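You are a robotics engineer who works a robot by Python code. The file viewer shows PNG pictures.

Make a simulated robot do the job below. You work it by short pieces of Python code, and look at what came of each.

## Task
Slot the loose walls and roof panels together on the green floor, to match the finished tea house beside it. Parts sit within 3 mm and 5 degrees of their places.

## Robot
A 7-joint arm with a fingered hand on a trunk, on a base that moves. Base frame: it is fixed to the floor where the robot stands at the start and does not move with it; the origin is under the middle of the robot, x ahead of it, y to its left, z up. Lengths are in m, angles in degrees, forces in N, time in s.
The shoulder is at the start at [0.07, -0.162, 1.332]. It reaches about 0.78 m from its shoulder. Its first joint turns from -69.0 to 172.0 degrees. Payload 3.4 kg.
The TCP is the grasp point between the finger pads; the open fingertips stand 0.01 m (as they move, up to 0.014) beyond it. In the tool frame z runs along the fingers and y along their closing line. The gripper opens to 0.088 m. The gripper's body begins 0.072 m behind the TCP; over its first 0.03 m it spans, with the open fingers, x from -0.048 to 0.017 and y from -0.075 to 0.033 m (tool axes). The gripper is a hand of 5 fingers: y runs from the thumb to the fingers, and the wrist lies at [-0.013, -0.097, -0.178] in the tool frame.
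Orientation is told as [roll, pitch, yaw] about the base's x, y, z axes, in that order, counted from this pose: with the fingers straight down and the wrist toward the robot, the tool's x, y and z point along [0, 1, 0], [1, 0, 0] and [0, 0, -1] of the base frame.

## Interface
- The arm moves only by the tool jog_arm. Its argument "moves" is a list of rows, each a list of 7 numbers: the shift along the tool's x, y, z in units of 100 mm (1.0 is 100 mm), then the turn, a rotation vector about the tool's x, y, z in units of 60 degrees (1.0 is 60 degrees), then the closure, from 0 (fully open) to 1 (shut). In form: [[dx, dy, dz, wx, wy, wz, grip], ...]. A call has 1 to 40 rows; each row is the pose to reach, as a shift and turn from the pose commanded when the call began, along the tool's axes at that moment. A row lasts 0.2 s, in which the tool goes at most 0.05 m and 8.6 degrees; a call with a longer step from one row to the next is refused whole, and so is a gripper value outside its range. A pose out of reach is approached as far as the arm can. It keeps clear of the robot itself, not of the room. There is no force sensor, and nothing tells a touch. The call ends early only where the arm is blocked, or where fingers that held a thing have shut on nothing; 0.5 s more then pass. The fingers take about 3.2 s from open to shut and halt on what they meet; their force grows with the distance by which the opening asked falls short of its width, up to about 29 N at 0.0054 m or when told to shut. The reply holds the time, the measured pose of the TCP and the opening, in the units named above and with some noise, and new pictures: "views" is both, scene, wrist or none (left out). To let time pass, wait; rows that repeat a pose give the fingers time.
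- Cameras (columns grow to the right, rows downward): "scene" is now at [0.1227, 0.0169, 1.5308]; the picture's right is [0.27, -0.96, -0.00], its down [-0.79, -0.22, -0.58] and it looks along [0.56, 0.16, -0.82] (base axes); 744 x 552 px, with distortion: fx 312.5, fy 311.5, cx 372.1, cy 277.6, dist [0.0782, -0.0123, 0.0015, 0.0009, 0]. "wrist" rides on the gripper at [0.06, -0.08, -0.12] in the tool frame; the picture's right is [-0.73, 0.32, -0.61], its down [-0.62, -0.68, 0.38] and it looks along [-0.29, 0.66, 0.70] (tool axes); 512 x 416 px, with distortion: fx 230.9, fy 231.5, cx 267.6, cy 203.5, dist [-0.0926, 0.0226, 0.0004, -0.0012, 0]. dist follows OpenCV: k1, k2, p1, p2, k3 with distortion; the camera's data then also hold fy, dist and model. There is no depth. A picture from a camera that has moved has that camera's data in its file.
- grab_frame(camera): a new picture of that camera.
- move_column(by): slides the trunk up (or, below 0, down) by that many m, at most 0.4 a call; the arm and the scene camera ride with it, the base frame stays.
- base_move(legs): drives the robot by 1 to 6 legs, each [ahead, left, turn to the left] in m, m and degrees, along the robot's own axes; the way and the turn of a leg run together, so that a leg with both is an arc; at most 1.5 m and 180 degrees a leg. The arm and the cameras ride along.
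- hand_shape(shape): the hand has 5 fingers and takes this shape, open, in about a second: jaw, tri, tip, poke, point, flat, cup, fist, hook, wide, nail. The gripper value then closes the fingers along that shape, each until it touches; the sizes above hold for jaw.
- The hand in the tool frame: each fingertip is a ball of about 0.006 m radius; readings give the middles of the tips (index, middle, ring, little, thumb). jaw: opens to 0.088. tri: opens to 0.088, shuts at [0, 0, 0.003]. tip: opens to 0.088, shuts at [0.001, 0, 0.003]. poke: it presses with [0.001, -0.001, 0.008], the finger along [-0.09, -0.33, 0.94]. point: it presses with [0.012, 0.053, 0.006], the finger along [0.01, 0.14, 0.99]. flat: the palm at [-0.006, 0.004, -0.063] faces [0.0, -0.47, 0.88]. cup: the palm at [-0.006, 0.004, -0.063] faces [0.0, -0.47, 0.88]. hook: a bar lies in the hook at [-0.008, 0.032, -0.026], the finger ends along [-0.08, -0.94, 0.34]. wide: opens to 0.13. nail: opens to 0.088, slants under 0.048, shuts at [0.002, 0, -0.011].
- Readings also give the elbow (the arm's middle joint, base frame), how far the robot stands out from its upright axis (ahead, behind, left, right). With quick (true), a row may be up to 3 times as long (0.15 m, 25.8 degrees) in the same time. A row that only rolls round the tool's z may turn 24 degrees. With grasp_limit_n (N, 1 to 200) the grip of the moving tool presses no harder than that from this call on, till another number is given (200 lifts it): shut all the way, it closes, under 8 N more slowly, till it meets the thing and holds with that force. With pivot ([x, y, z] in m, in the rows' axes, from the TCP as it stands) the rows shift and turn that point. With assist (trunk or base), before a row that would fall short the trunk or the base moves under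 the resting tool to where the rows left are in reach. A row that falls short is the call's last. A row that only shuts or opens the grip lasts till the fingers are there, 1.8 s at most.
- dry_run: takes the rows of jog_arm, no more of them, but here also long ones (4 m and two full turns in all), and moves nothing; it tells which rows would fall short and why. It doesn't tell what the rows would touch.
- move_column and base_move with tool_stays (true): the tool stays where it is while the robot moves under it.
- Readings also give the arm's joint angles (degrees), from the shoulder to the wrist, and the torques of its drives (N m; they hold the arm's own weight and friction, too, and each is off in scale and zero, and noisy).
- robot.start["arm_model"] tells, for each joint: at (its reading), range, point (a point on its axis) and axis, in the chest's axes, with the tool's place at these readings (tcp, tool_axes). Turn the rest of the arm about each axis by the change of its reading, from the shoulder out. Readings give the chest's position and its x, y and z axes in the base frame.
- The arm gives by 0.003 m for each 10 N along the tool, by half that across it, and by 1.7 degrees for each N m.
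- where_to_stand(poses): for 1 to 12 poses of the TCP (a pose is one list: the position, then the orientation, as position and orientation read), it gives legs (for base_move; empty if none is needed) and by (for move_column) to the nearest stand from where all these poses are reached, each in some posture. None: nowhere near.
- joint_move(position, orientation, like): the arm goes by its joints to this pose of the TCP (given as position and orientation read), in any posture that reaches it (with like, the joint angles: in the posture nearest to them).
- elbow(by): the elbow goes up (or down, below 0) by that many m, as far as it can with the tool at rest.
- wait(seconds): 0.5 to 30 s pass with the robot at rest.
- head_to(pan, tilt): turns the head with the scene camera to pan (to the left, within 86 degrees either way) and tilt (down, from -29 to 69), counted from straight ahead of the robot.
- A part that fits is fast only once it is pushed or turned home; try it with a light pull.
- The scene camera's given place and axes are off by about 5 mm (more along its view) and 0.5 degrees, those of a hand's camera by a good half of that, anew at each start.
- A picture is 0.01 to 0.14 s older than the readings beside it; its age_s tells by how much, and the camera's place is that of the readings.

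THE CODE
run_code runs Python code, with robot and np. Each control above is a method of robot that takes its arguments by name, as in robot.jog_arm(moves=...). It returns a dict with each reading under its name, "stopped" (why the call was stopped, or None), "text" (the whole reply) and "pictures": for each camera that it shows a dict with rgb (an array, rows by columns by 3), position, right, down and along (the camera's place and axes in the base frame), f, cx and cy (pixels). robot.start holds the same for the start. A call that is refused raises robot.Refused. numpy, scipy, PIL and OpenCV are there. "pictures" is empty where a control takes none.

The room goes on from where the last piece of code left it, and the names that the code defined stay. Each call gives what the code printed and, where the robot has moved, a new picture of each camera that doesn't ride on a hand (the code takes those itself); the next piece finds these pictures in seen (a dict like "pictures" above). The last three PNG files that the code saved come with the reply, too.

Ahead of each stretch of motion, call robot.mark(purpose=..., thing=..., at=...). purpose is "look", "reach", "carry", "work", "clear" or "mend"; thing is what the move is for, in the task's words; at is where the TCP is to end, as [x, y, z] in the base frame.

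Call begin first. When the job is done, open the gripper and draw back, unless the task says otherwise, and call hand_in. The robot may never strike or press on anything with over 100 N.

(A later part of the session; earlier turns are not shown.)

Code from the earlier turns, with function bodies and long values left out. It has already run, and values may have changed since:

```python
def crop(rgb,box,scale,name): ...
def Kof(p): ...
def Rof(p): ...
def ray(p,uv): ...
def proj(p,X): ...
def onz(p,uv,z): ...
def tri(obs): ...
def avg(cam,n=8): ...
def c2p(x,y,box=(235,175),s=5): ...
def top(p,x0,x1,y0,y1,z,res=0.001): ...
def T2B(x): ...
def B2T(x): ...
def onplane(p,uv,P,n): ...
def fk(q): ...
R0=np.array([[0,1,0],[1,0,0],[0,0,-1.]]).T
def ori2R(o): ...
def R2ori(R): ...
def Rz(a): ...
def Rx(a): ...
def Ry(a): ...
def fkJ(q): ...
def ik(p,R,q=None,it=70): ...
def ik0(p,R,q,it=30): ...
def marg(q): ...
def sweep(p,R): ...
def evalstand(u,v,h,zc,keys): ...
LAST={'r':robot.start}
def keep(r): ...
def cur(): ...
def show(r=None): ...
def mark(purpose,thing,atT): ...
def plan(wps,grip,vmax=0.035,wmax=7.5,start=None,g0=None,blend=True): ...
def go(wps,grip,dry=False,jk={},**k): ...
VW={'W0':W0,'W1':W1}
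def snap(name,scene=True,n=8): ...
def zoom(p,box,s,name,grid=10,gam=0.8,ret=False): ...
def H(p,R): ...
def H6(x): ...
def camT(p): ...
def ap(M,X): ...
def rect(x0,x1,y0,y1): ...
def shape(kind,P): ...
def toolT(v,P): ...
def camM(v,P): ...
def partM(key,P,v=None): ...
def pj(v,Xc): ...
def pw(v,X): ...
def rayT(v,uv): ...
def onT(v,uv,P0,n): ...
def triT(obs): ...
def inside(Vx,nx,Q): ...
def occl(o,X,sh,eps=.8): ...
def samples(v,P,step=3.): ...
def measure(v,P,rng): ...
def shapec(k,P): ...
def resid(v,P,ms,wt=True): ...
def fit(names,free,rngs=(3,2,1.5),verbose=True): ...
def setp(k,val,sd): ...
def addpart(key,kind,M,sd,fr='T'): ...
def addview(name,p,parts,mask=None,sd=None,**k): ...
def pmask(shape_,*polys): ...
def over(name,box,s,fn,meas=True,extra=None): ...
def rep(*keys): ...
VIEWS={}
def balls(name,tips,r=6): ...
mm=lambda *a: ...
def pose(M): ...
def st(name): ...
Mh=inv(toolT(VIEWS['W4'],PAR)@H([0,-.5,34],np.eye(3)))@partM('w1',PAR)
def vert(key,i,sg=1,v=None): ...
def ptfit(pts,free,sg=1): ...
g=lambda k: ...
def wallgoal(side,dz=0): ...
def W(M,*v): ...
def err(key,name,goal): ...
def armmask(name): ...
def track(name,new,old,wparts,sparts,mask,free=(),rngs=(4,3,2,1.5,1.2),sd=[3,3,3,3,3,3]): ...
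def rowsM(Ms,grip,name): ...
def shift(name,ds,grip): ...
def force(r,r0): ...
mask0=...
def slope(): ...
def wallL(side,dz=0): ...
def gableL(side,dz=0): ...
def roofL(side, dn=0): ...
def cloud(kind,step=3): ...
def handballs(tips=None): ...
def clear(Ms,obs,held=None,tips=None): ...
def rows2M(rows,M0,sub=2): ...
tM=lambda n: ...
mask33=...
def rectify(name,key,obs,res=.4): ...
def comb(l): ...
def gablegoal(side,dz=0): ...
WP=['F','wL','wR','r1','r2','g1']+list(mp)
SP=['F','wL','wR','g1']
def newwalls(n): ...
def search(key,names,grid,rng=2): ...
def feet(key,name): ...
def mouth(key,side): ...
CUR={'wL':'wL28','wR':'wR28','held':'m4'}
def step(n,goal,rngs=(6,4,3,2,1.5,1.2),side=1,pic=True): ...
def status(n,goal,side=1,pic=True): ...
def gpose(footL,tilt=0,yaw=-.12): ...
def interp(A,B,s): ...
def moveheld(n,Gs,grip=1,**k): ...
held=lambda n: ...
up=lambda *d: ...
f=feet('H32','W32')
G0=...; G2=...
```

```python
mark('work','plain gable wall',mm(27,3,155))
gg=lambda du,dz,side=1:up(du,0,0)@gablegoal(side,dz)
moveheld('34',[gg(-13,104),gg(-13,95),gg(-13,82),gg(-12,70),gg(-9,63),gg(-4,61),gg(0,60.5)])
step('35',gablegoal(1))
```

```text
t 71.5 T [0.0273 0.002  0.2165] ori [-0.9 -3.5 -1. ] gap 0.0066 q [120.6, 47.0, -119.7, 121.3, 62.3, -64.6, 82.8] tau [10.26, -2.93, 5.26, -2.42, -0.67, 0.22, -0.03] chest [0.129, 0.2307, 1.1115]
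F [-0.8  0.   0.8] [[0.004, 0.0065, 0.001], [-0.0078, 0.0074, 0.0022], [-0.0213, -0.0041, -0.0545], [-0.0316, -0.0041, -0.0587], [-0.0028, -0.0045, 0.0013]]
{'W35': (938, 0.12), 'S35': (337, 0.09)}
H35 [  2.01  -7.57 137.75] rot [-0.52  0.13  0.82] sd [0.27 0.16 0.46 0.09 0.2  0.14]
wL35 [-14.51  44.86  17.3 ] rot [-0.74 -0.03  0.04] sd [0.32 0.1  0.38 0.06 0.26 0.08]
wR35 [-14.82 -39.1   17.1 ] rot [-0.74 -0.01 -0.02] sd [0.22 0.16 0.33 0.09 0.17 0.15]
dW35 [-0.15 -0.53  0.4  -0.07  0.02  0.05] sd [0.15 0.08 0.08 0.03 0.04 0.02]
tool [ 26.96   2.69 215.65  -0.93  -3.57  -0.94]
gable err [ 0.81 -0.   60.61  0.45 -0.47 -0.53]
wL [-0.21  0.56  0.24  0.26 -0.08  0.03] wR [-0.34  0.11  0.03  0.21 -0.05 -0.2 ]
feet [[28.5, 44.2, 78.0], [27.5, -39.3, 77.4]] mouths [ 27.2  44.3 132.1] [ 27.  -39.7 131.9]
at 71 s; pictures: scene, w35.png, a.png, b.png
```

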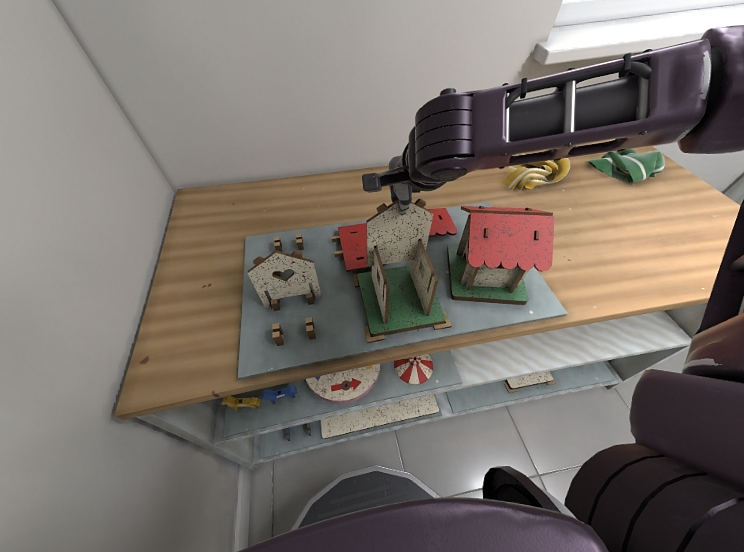

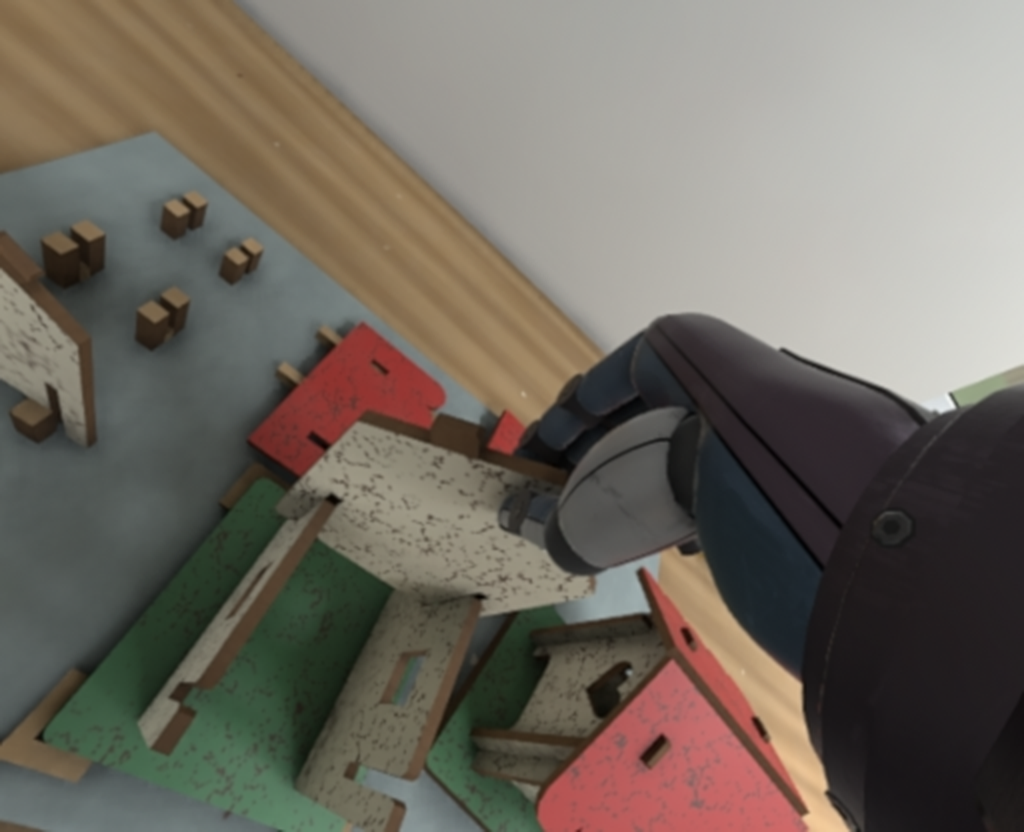

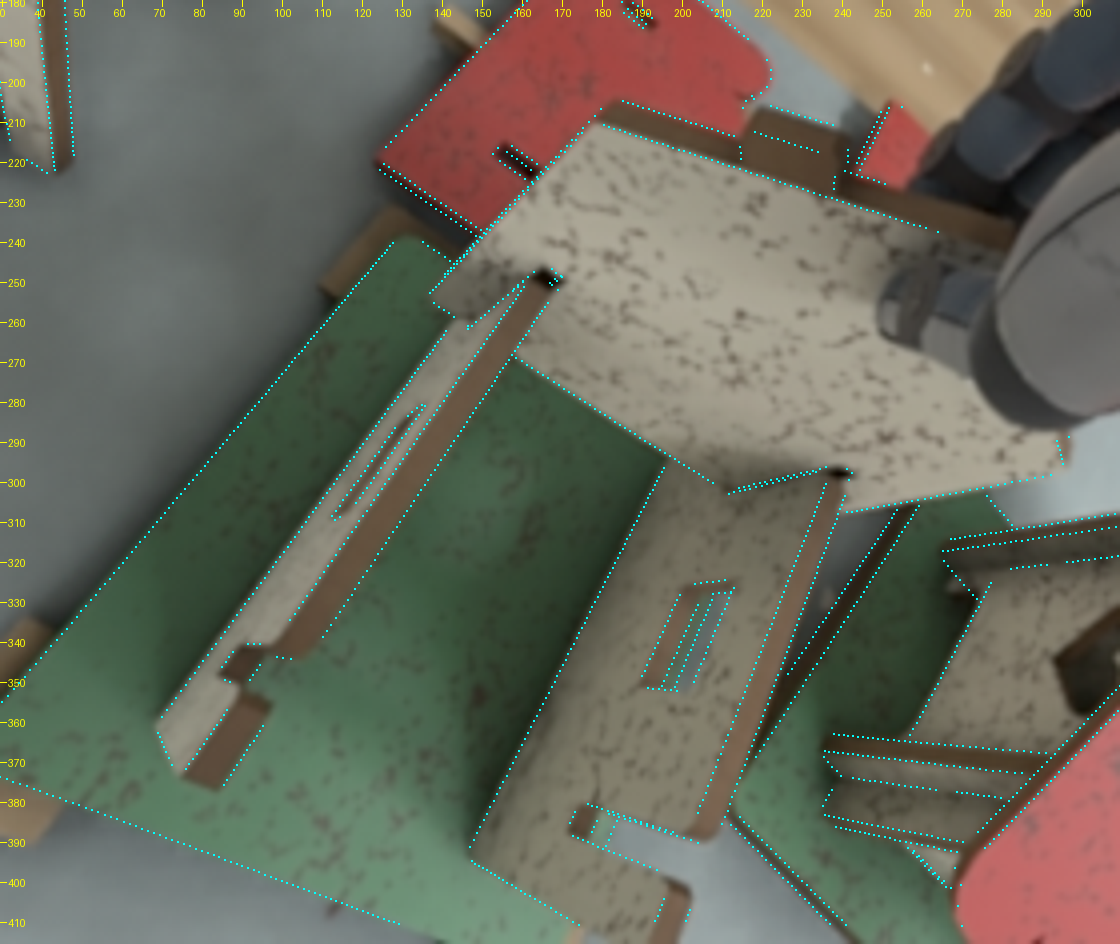

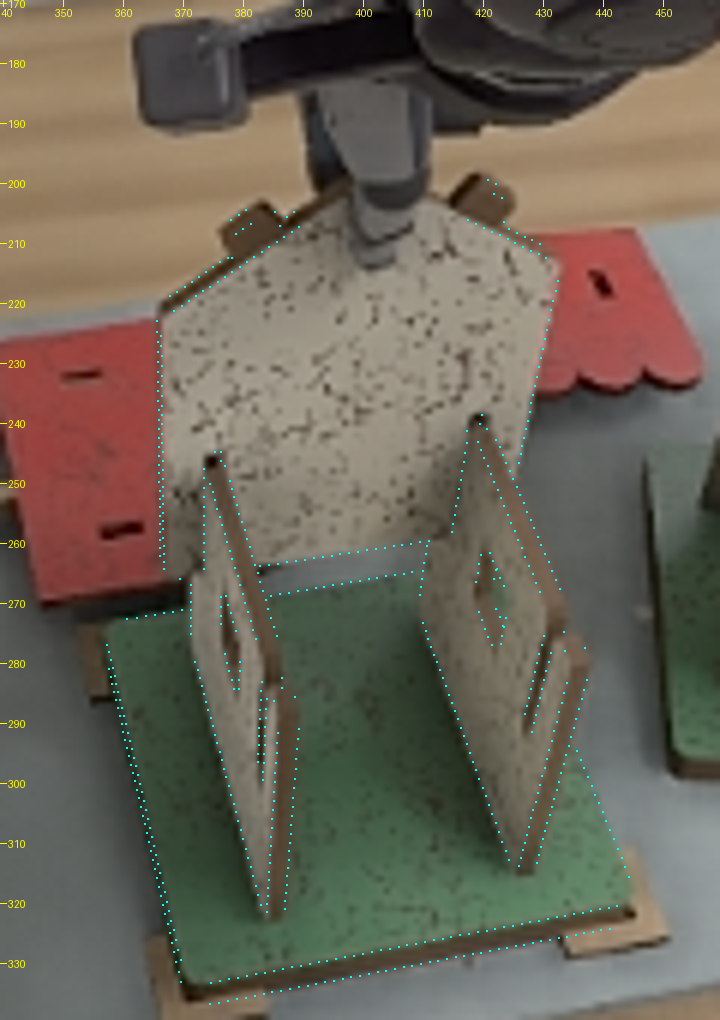

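```python
moveheld('35',[gg(0,58),gg(0,55),gg(0,52)])
step('36',gablegoal(1))
```

```text
t 72.5 T [0.0279 0.0043 0.2074] ori [-1.4 -3.4 -0.5] gap 0.0053 q [119.3, 46.5, -120.0, 121.1, 61.0, -64.2, 83.2] tau [10.63, -3.27, 5.23, -2.51, -0.63, 0.2, -0.01] chest [0.1289, 0.2307, 1.1115]
F [-0.2 -0.1  0.3] [[0.0082, 0.0075, 0.0026], [-0.0078, 0.0074, 0.0022], [-0.0213, -0.0041, -0.0545], [-0.0316, -0.0041, -0.0587], [-0.0013, -0.0053, 0.0006]]
{'W36': (961, 0.12), 'S36': (325, 0.09)}
H36 [  1.68  -9.3  137.82] rot [ 0.64 -0.6  -0.83] sd [0.26 0.16 0.46 0.09 0.19 0.15]
wL36 [-14.51  44.92  17.27] rot [-0.18 -0.01 -0.01] sd [0.29 0.1  0.38 0.06 0.23 0.07]
wR36 [-14.27 -39.18  17.18] rot [-0.43  0.14  0.26] sd [0.21 0.16 0.32 0.09 0.16 0.15]
dW36 [-0.05  0.23  0.11 -0.06  0.03 -0.07] sd [0.14 0.07 0.08 0.03 0.04 0.02]
tool [ 28.26   4.3  207.06  -1.37  -3.41  -0.45]
gable err [ 0.    0.25 51.86 -0.64  0.35  0.72]
wL [-0.22  0.62  0.22  0.08 -0.09  0.02] wR [ 0.21  0.03  0.1  -0.22  0.09  0.05]
feet [[26.7, 44.5, 68.5], [27.6, -39.0, 69.4]] mouths [ 27.2  44.7 132.1] [ 27.8 -38.8 131.9]
at 73 s; pictures: scene, w36.png, a.png, b.png
```

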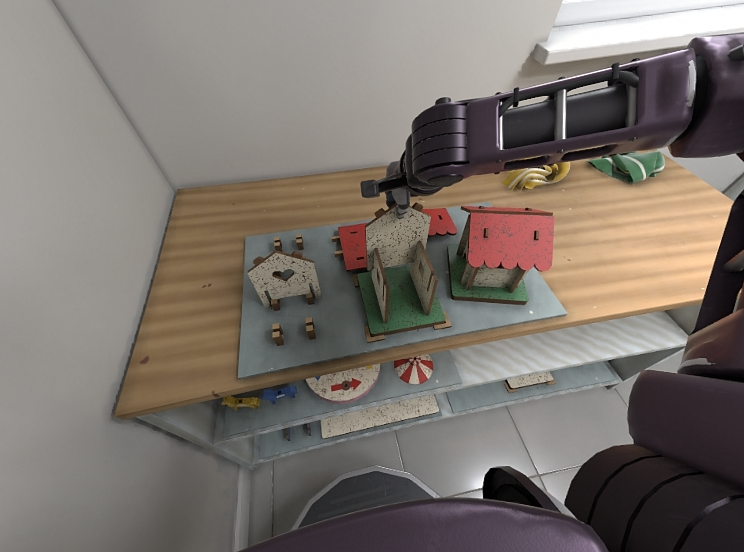

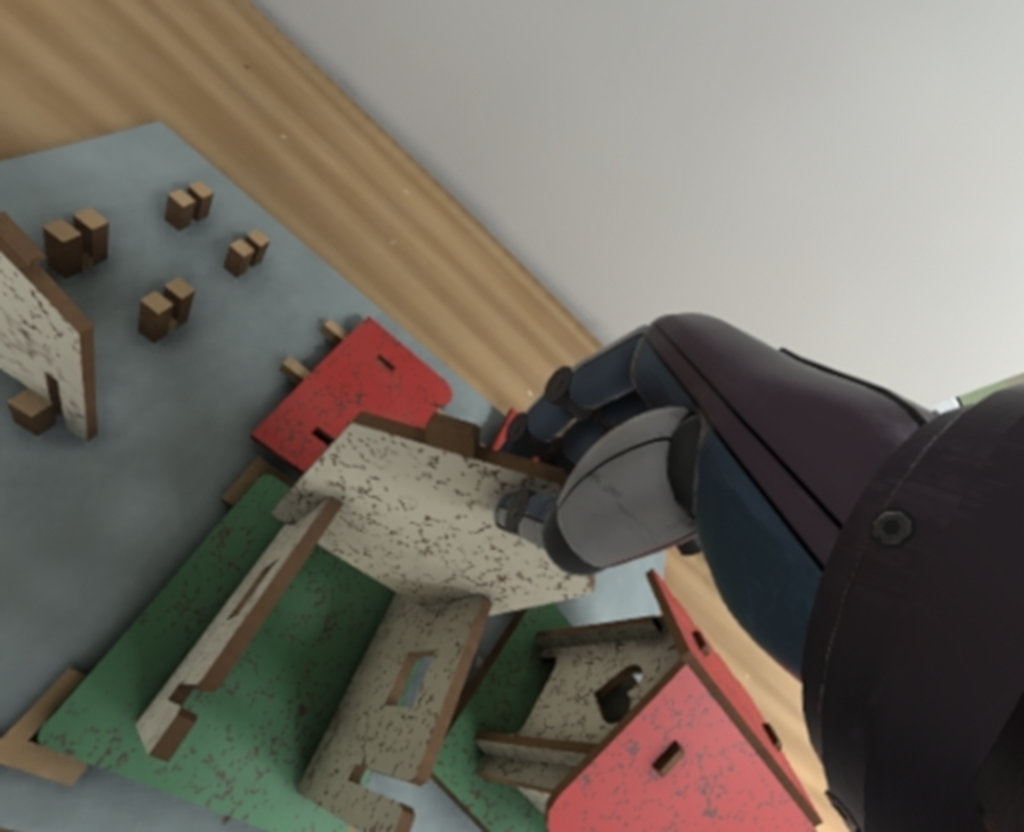

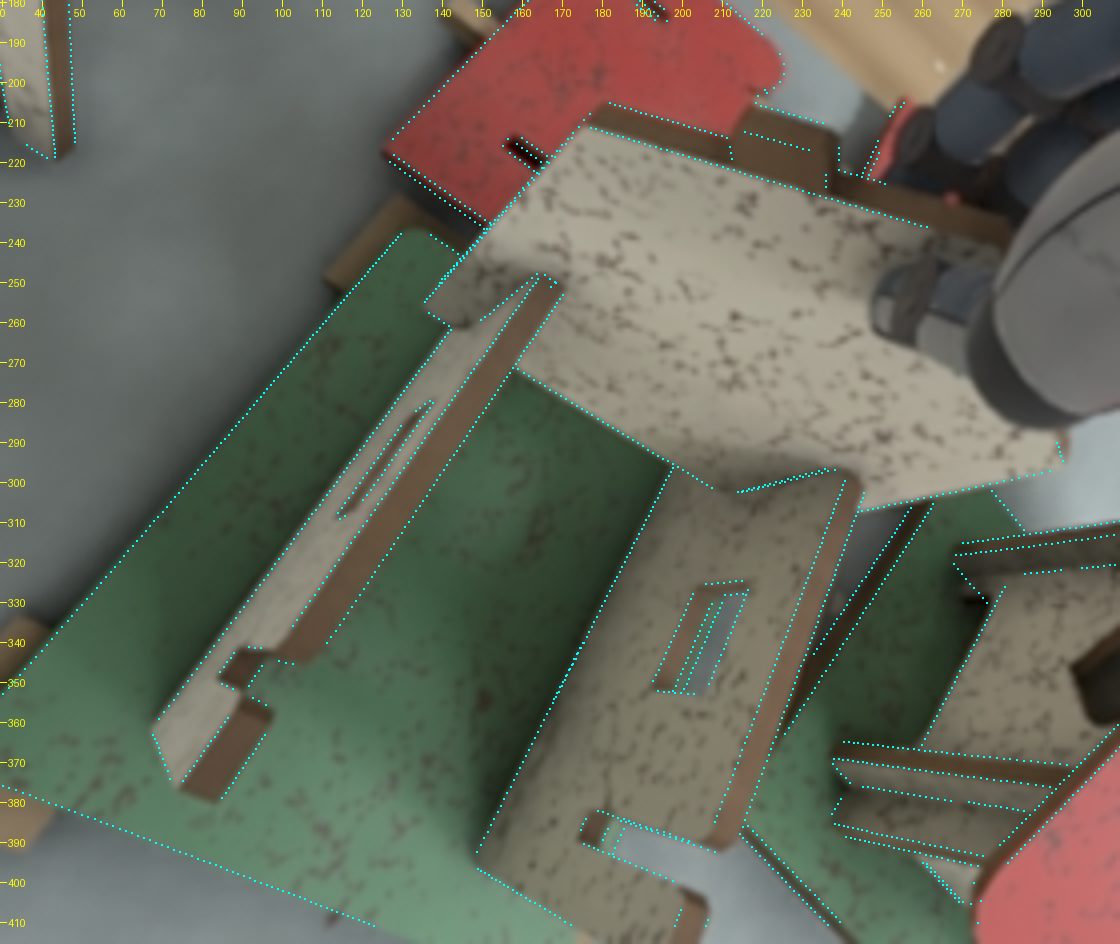

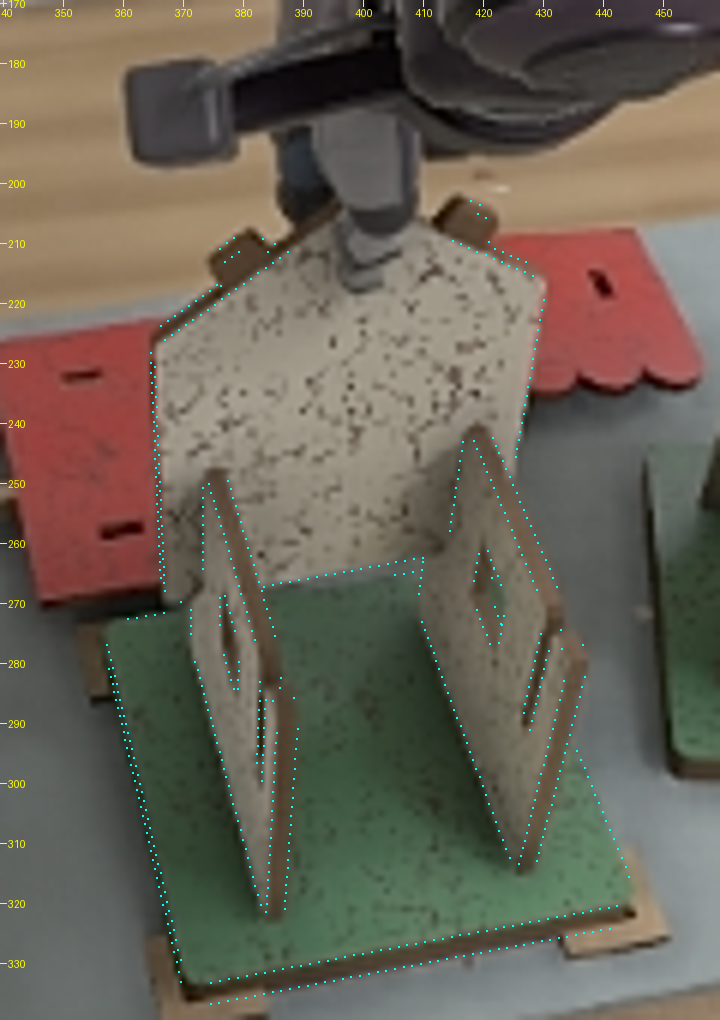

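```python
r=keep(robot.jog_arm(moves=shift('W36',[[-.3,-.5,-5],[-.6,-1.1,-14],[-.6,-1.2,-24],[-.6,-1.2,-32]],1)));show();F=force(r,VW['W36']['rd']);print(F)
step('37',gablegoal(1),pic=False)
e=err('H37','W37',gablegoal(1))
if abs(F[2])<4 and e[2]<22:
    r=keep(robot.jog_arm(moves=shift('W37',[[0,0,-d] for d in(6,13,e[2]-1,e[2]+3)],1)));show();print(force(r,VW['W36']['rd']))
    step('38',gablegoal(1))
```

```text
t 74.0 T [0.0269 0.0033 0.175 ] ori [-1.3 -3.3 -0.3] gap 0.0051 q [115.7, 46.1, -122.3, 121.8, 54.8, -62.7, 87.2] tau [10.77, -2.77, 5.41, -2.3, -0.67, 0.12, 0.03] chest [0.1289, 0.2306, 1.1108]
[-0.6 -0.4  1. ]
{'W37': (877, 0.14), 'S37': (301, 0.08)}
H37 [  1.89  -7.21 138.23] rot [-0.79 -0.06  0.72] sd [0.33 0.18 0.46 0.09 0.24 0.16]
wL37 [-14.43  44.89  17.26] rot [ 0.03 -0.02 -0.1 ] sd [0.25 0.09 0.37 0.06 0.19 0.06]
wR37 [-14.13 -39.17  17.41] rot [ 0.28 -0.15  0.12] sd [0.17 0.19 0.29 0.11 0.13 0.17]
dW37 [-0.88  0.33 -0.12 -0.06  0.02 -0.  ] sd [0.13 0.07 0.08 0.03 0.04 0.02]
tool [ 27.02   3.28 174.76  -1.31  -3.42  -0.4 ]
gable err [ 0.89 -0.46 19.27 -0.6  -0.46  0.07]
wL [-0.13  0.6   0.21  0.11 -0.11 -0.08] wR [ 0.34  0.03  0.34  0.07 -0.06  0.17]
feet [[28.1, 43.8, 35.9], [28.0, -39.7, 36.8]] mouths [ 27.2  44.6 132.1] [ 27.6 -39.2 132.2]
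t 75.1 T [0.026  0.0038 0.1539] ori [-1.4 -3.6 -0.4] gap 0.0055 q [112.3, 45.9, -122.7, 121.6, 50.7, -62.3, 89.3] tau [8.43, -2.27, 3.95, -1.36, -0.18, 0.47, -0.01] chest [0.1292, 0.231, 1.1129]
[-0.9  1.2 -4.2]
{'W38': (875, 0.14), 'S38': (279, 0.08)}
H38 [  2.48  -8.09 137.71] rot [0.46 0.33 1.05] sd [0.39 0.23 0.56 0.12 0.28 0.22]
wL38 [-14.19  44.97  17.26] rot [0.   0.12 0.02] sd [0.2  0.09 0.34 0.06 0.15 0.05]
wR38 [-14.72 -39.07  17.56] rot [-0.05 -0.1   0.01] sd [0.17 0.19 0.27 0.11 0.13 0.17]
dW38 [ 0.19 -0.16 -0.24  0.03  0.07 -0.12] sd [0.13 0.06 0.07 0.03 0.05 0.02]
tool [ 27.24   3.31 154.85  -1.33  -3.56  -0.36]
gable err [ 0.54  0.14 -0.19 -0.23 -0.17 -0.94]
wL [ 0.11  0.67  0.2   0.11  0.01 -0.06] wR [-0.25  0.13  0.48  0.01 -0.16  0.19]
feet [[28.5, 44.3, 16.7], [26.9, -39.1, 17.1]] mouths [ 27.7  44.6 132. ] [ 26.8 -39.  132.4]
at 75 s; pictures: scene, w38.png, a.png, b.png
```

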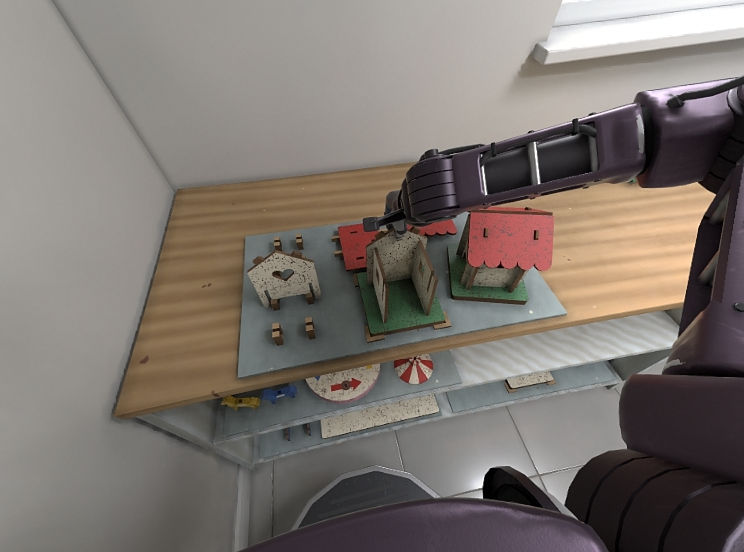

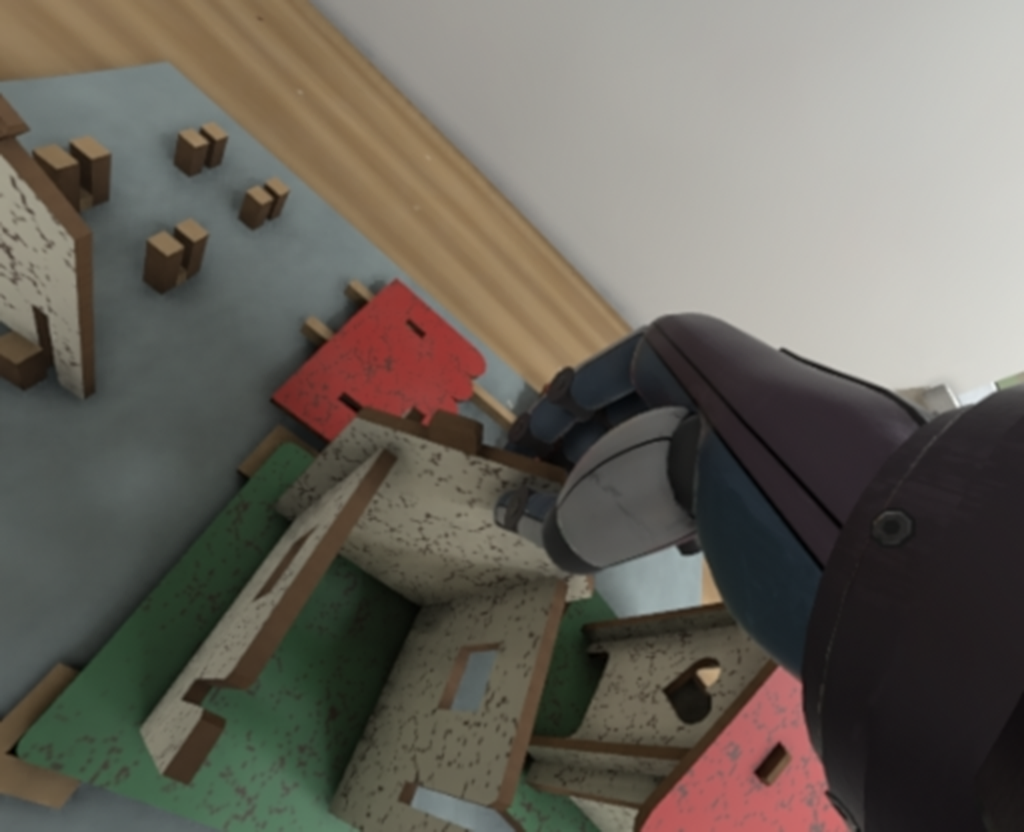

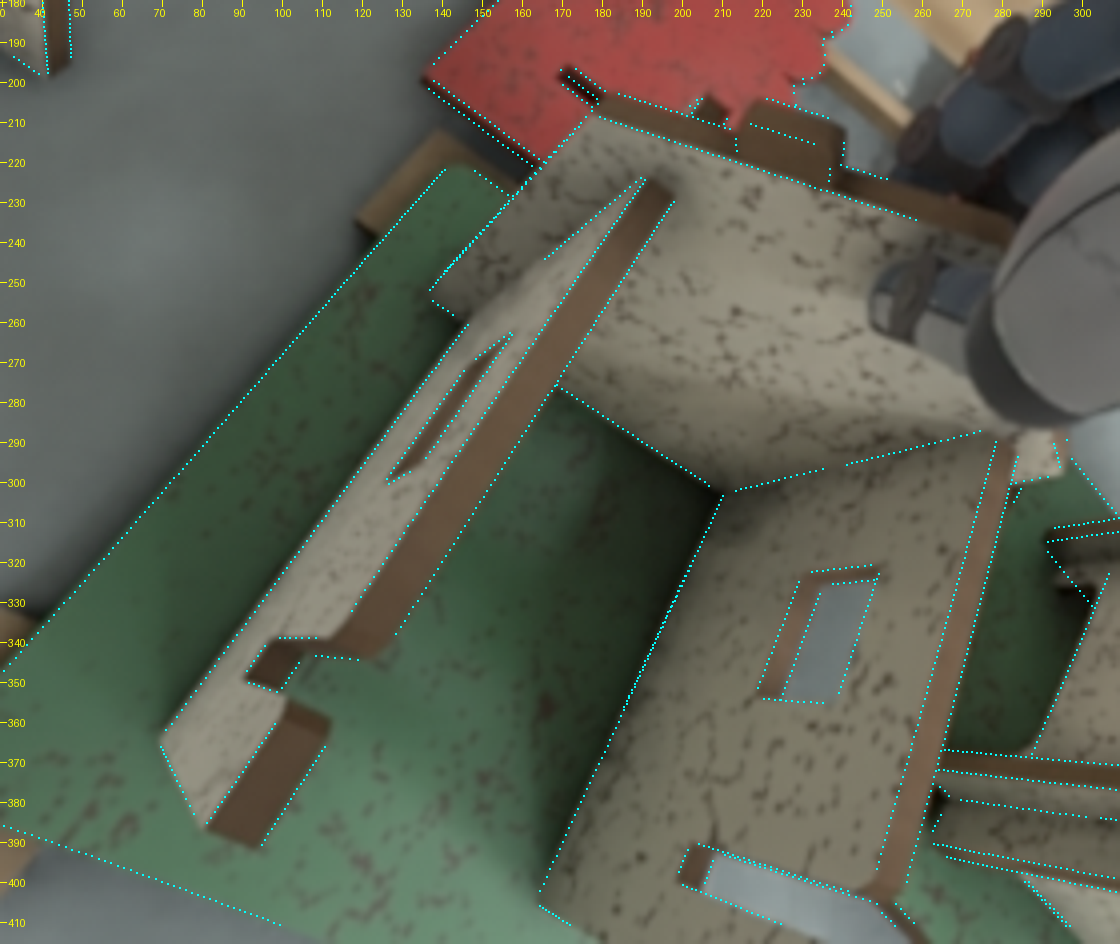

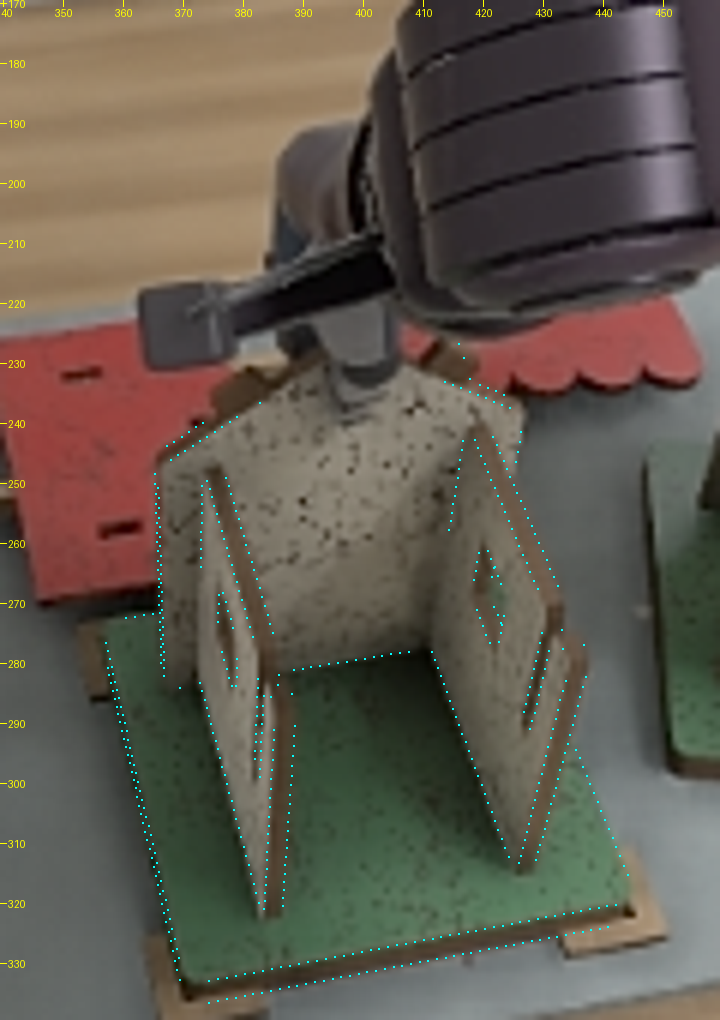

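```python
print(onT(VIEWS['W3'],[(76,121),(86,125),(93,136),(99,135),(110,148),(92,152)],[23,0,0],[1,0,0]).round(1))
mark('clear','plain gable wall',mm(27,3,200))
rows=shift('W38',[[0,0,1]],.8)+shift('W38',[[0,0,5]],.72)+shift('W38',[[0,0,22],[0,2,46]],.62)
keep(robot.jog_arm(moves=rows));show()
snap('39')
addpart('gB','gable0',gablegoal(1),[1,1,1,1,1,1])
for k,s in(('wL',1),('wR',-1)): addpart(k+'39','wall',wallgoal(s),[.7,.7,.4,1,.5,.7]);CUR[k]=k+'39'
WP+=['gB'];SP+=['gB'];f_=lambda L:[CUR.get(k,k) for k in L]
track('39',None,None,f_(WP),f_(SP),mask33,free=['gB','wL39','wR39'])
print(err('gB','W39',gablegoal(1)),err('wL39','W39',wallgoal(1)),err('wR39','W39',wallgoal(-1)))
mark('reach','heart gable wall',mm(26.3,217.2,141))
wp=[(mm(26,200,200),Rz(-.15)@R0),(mm(26.3,217.2,178),Rz(-.15)@R0,.02)]
rows=plan(wp,.62,start=st('W39'));clear(rows2M(rows,tM('W39')),['g1','gB','wL','wR'])
keep(robot.jog_arm(moves=rows));show()
snap('40')
track('40',None,None,f_(WP),f_(SP),mask33)
over('W40',(60,100,400,416),3,'a.png',extra=balls('W40',LAST['r']['fingertips']))
```

```text
[[ 23.  236.7 105.7]
 [ 23.  226.3 111.1]
 [ 23.  218.4 103.4]
 [ 23.  212.6 111.5]
 [ 23.  199.9 105.3]
 [ 23.  217.7  76.8]]
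t 76.4 T [0.0265 0.0071 0.1978] ori [-1.4 -3.5 -0.4] gap 0.0308 q [118.8, 46.0, -121.1, 121.5, 59.3, -63.6, 84.9] tau [10.31, -2.41, 4.77, -2.51, -0.51, 0.14, -0.04] chest [0.1296, 0.2314, 1.1126]
{'W39': (899, 0.13), 'S39': (307, 0.08)}
gB [27.46  2.62 17.54] rot [-0.18 -0.03 -0.52] sd [0.23 0.42 0.52 0.27 0.11 0.19]
wL39 [-14.18  44.92  17.05] rot [ 0.1 -0.  -0.1] sd [0.3  0.1  0.37 0.06 0.22 0.07]
wR39 [-14.8  -39.25  17.24] rot [ 0.07 -0.11 -0.07] sd [0.2  0.2  0.32 0.1  0.15 0.19]
dW39 [-0.59 -1.28 -1.1  -0.02  0.06  0.  ] sd [0.14 0.07 0.08 0.03 0.04 0.02]
tool [ 27.12   6.01 198.08  -1.34  -3.49  -0.39]
[ 0.3   0.16  0.47 -0.18 -0.03 -0.52] [ 0.11  0.62 -0.    0.1  -0.   -0.1 ] [-0.32 -0.05  0.17  0.07 -0.11 -0.07]
{'g1': (20, 'f4', 16), 'gB': (23, 'f4', 0)}
t 78.5 T [0.0267 0.2179 0.1793] ori [-0.1  0.2 -0.3] gap 0.0326 q [113.3, 7.4, -115.5, 101.6, 69.9, -67.2, 101.2] tau [12.27, 1.45, 4.52, -2.57, -0.56, 0.04, -0.06] chest [0.1292, 0.2323, 1.1117]
{'W40': (412, 0.22), 'S40': (316, 0.08)}
dW40 [-1.18  0.16  0.17  0.01 -0.07  0.06] sd [0.16 0.13 0.2  0.05 0.05 0.03]
tool [ 27.27 216.9  178.63  -0.16   0.17  -0.33]
at 79 s; pictures: scene, w39.png, w40.png, a.png
```

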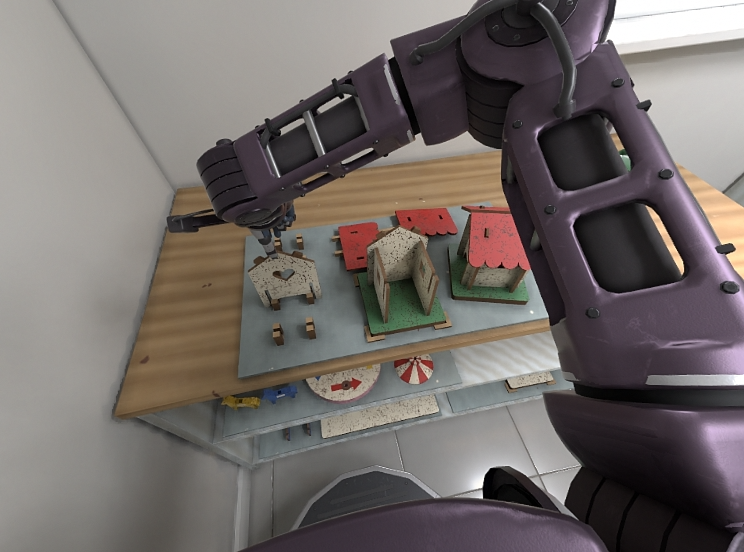

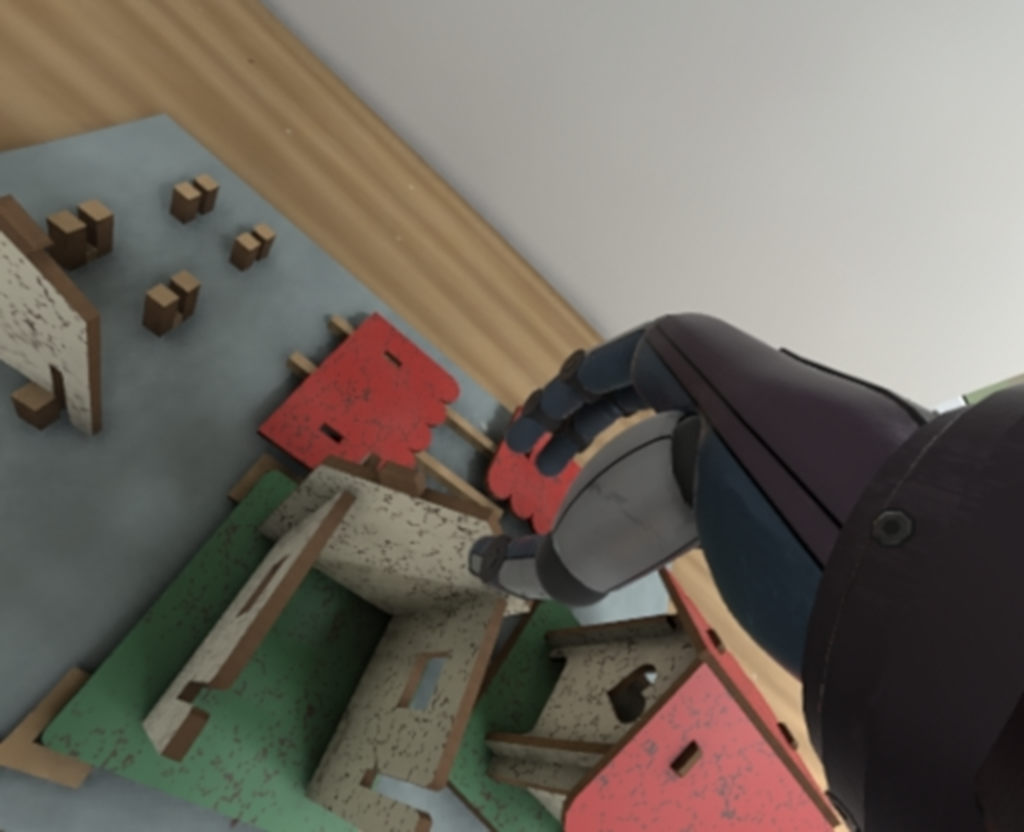

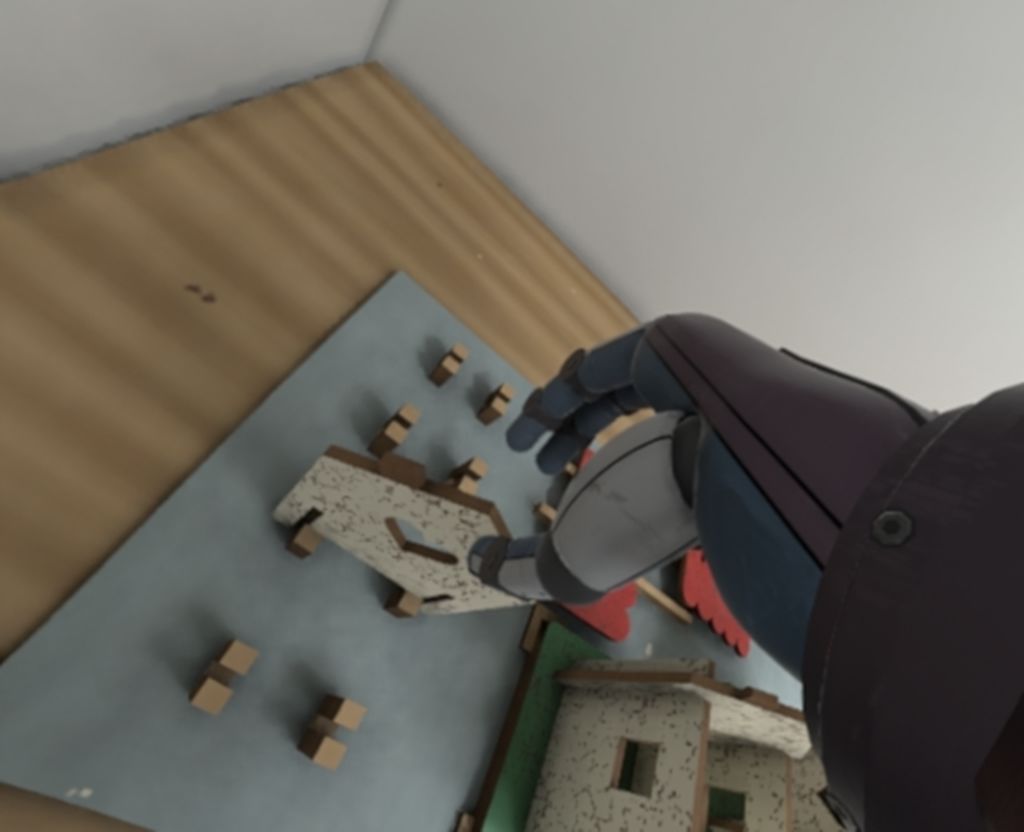

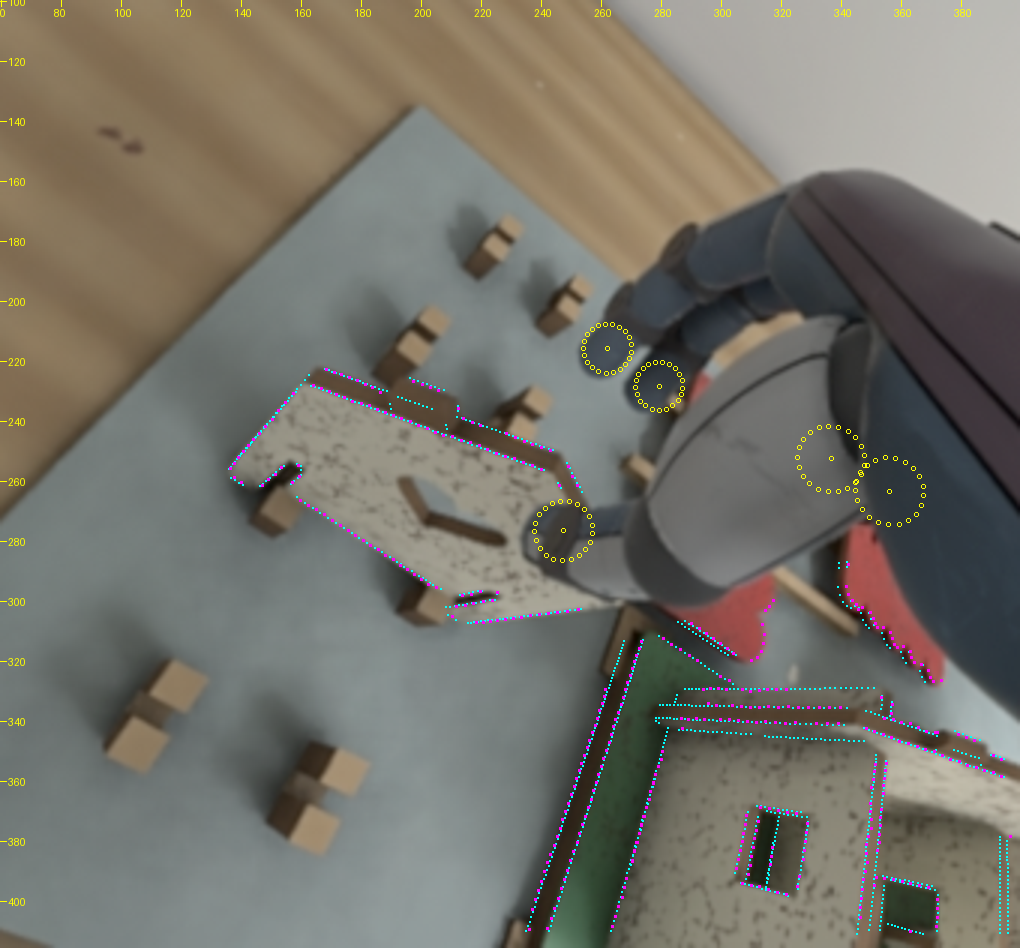

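```python
rows=plan([(mm(25.8,217.1,134),Rz(-.15)@R0)],.78,g0=.62,start=st('W40'),vmax=.016)
rows+=[rows[-1][:6]+[1.0]]
keep(robot.jog_arm(moves=rows,grasp_limit_n=15));show();print(LAST['r']['fingertips'])
mark('carry','heart gable wall',mm(-56,2.5,149))
keep(robot.jog_arm(moves=[[0,0,-d,0,0,0,1] for d in(.08,.22,.42,.55)]));show();print(LAST['r']['fingertips'])
WP.remove('g1');SP.remove('g1')
snap('41')
addpart('n0','gable',H([0,-5,131],Rx(2)@Mh[:3,:3]),[3]*6,'tool')
track('41','H41','n0',f_(WP),f_(SP),mask0,rngs=(8,6,4,3,2,1.5,1.2),sd=[5,10,5,8,5,8]);CUR['held']='H41'
over('W41',(100,120,380,416),4,'a.png',extra=balls('W41',LAST['r']['fingertips']))
```

```text
t 81.2 T [0.025  0.2168 0.1331] ori [-0.1  0.2 -0.2] gap 0.0043 q [108.0, 6.5, -118.1, 101.8, 63.2, -66.4, 105.7] tau [12.87, 0.19, 4.98, -2.14, -0.55, -0.02, 0.02] chest [0.1292, 0.2323, 1.1117]
[[0.0081, 0.0058, 0.0033], [-0.0084, 0.0049, 0.0028], [-0.0207, -0.0065, -0.0506], [-0.0301, -0.0074, -0.0547], [-0.0004, -0.008, 0.0012]]
t 82.7 T [0.0261 0.2167 0.1885] ori [-0.1  0.2 -0.2] gap 0.0043 q [114.2, 7.9, -114.6, 101.8, 71.1, -67.8, 100.3] tau [13.15, 0.29, 4.84, -2.95, -0.52, -0.05, -0.05] chest [0.1285, 0.231, 1.1125]
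[[0.0081, 0.0058, 0.0033], [-0.0084, 0.0049, 0.0028], [-0.021, -0.0063, -0.0534], [-0.0305, -0.0057, -0.0577], [-0.0004, -0.008, 0.0012]]
{'W41': (458, 0.17), 'S41': (313, 0.08)}
H41 [  2.64  -5.26 130.85] rot [-0.89  0.85  0.35] sd [0.17 0.15 0.35 0.09 0.14 0.11]
dW41 [-0.04 -0.24  0.58  0.01  0.05  0.01] sd [0.23 0.23 0.24 0.06 0.06 0.06]
tool [ 26.63 215.89 188.27  -0.12   0.27  -0.24]
at 83 s; pictures: scene, w41.png, a.png
```

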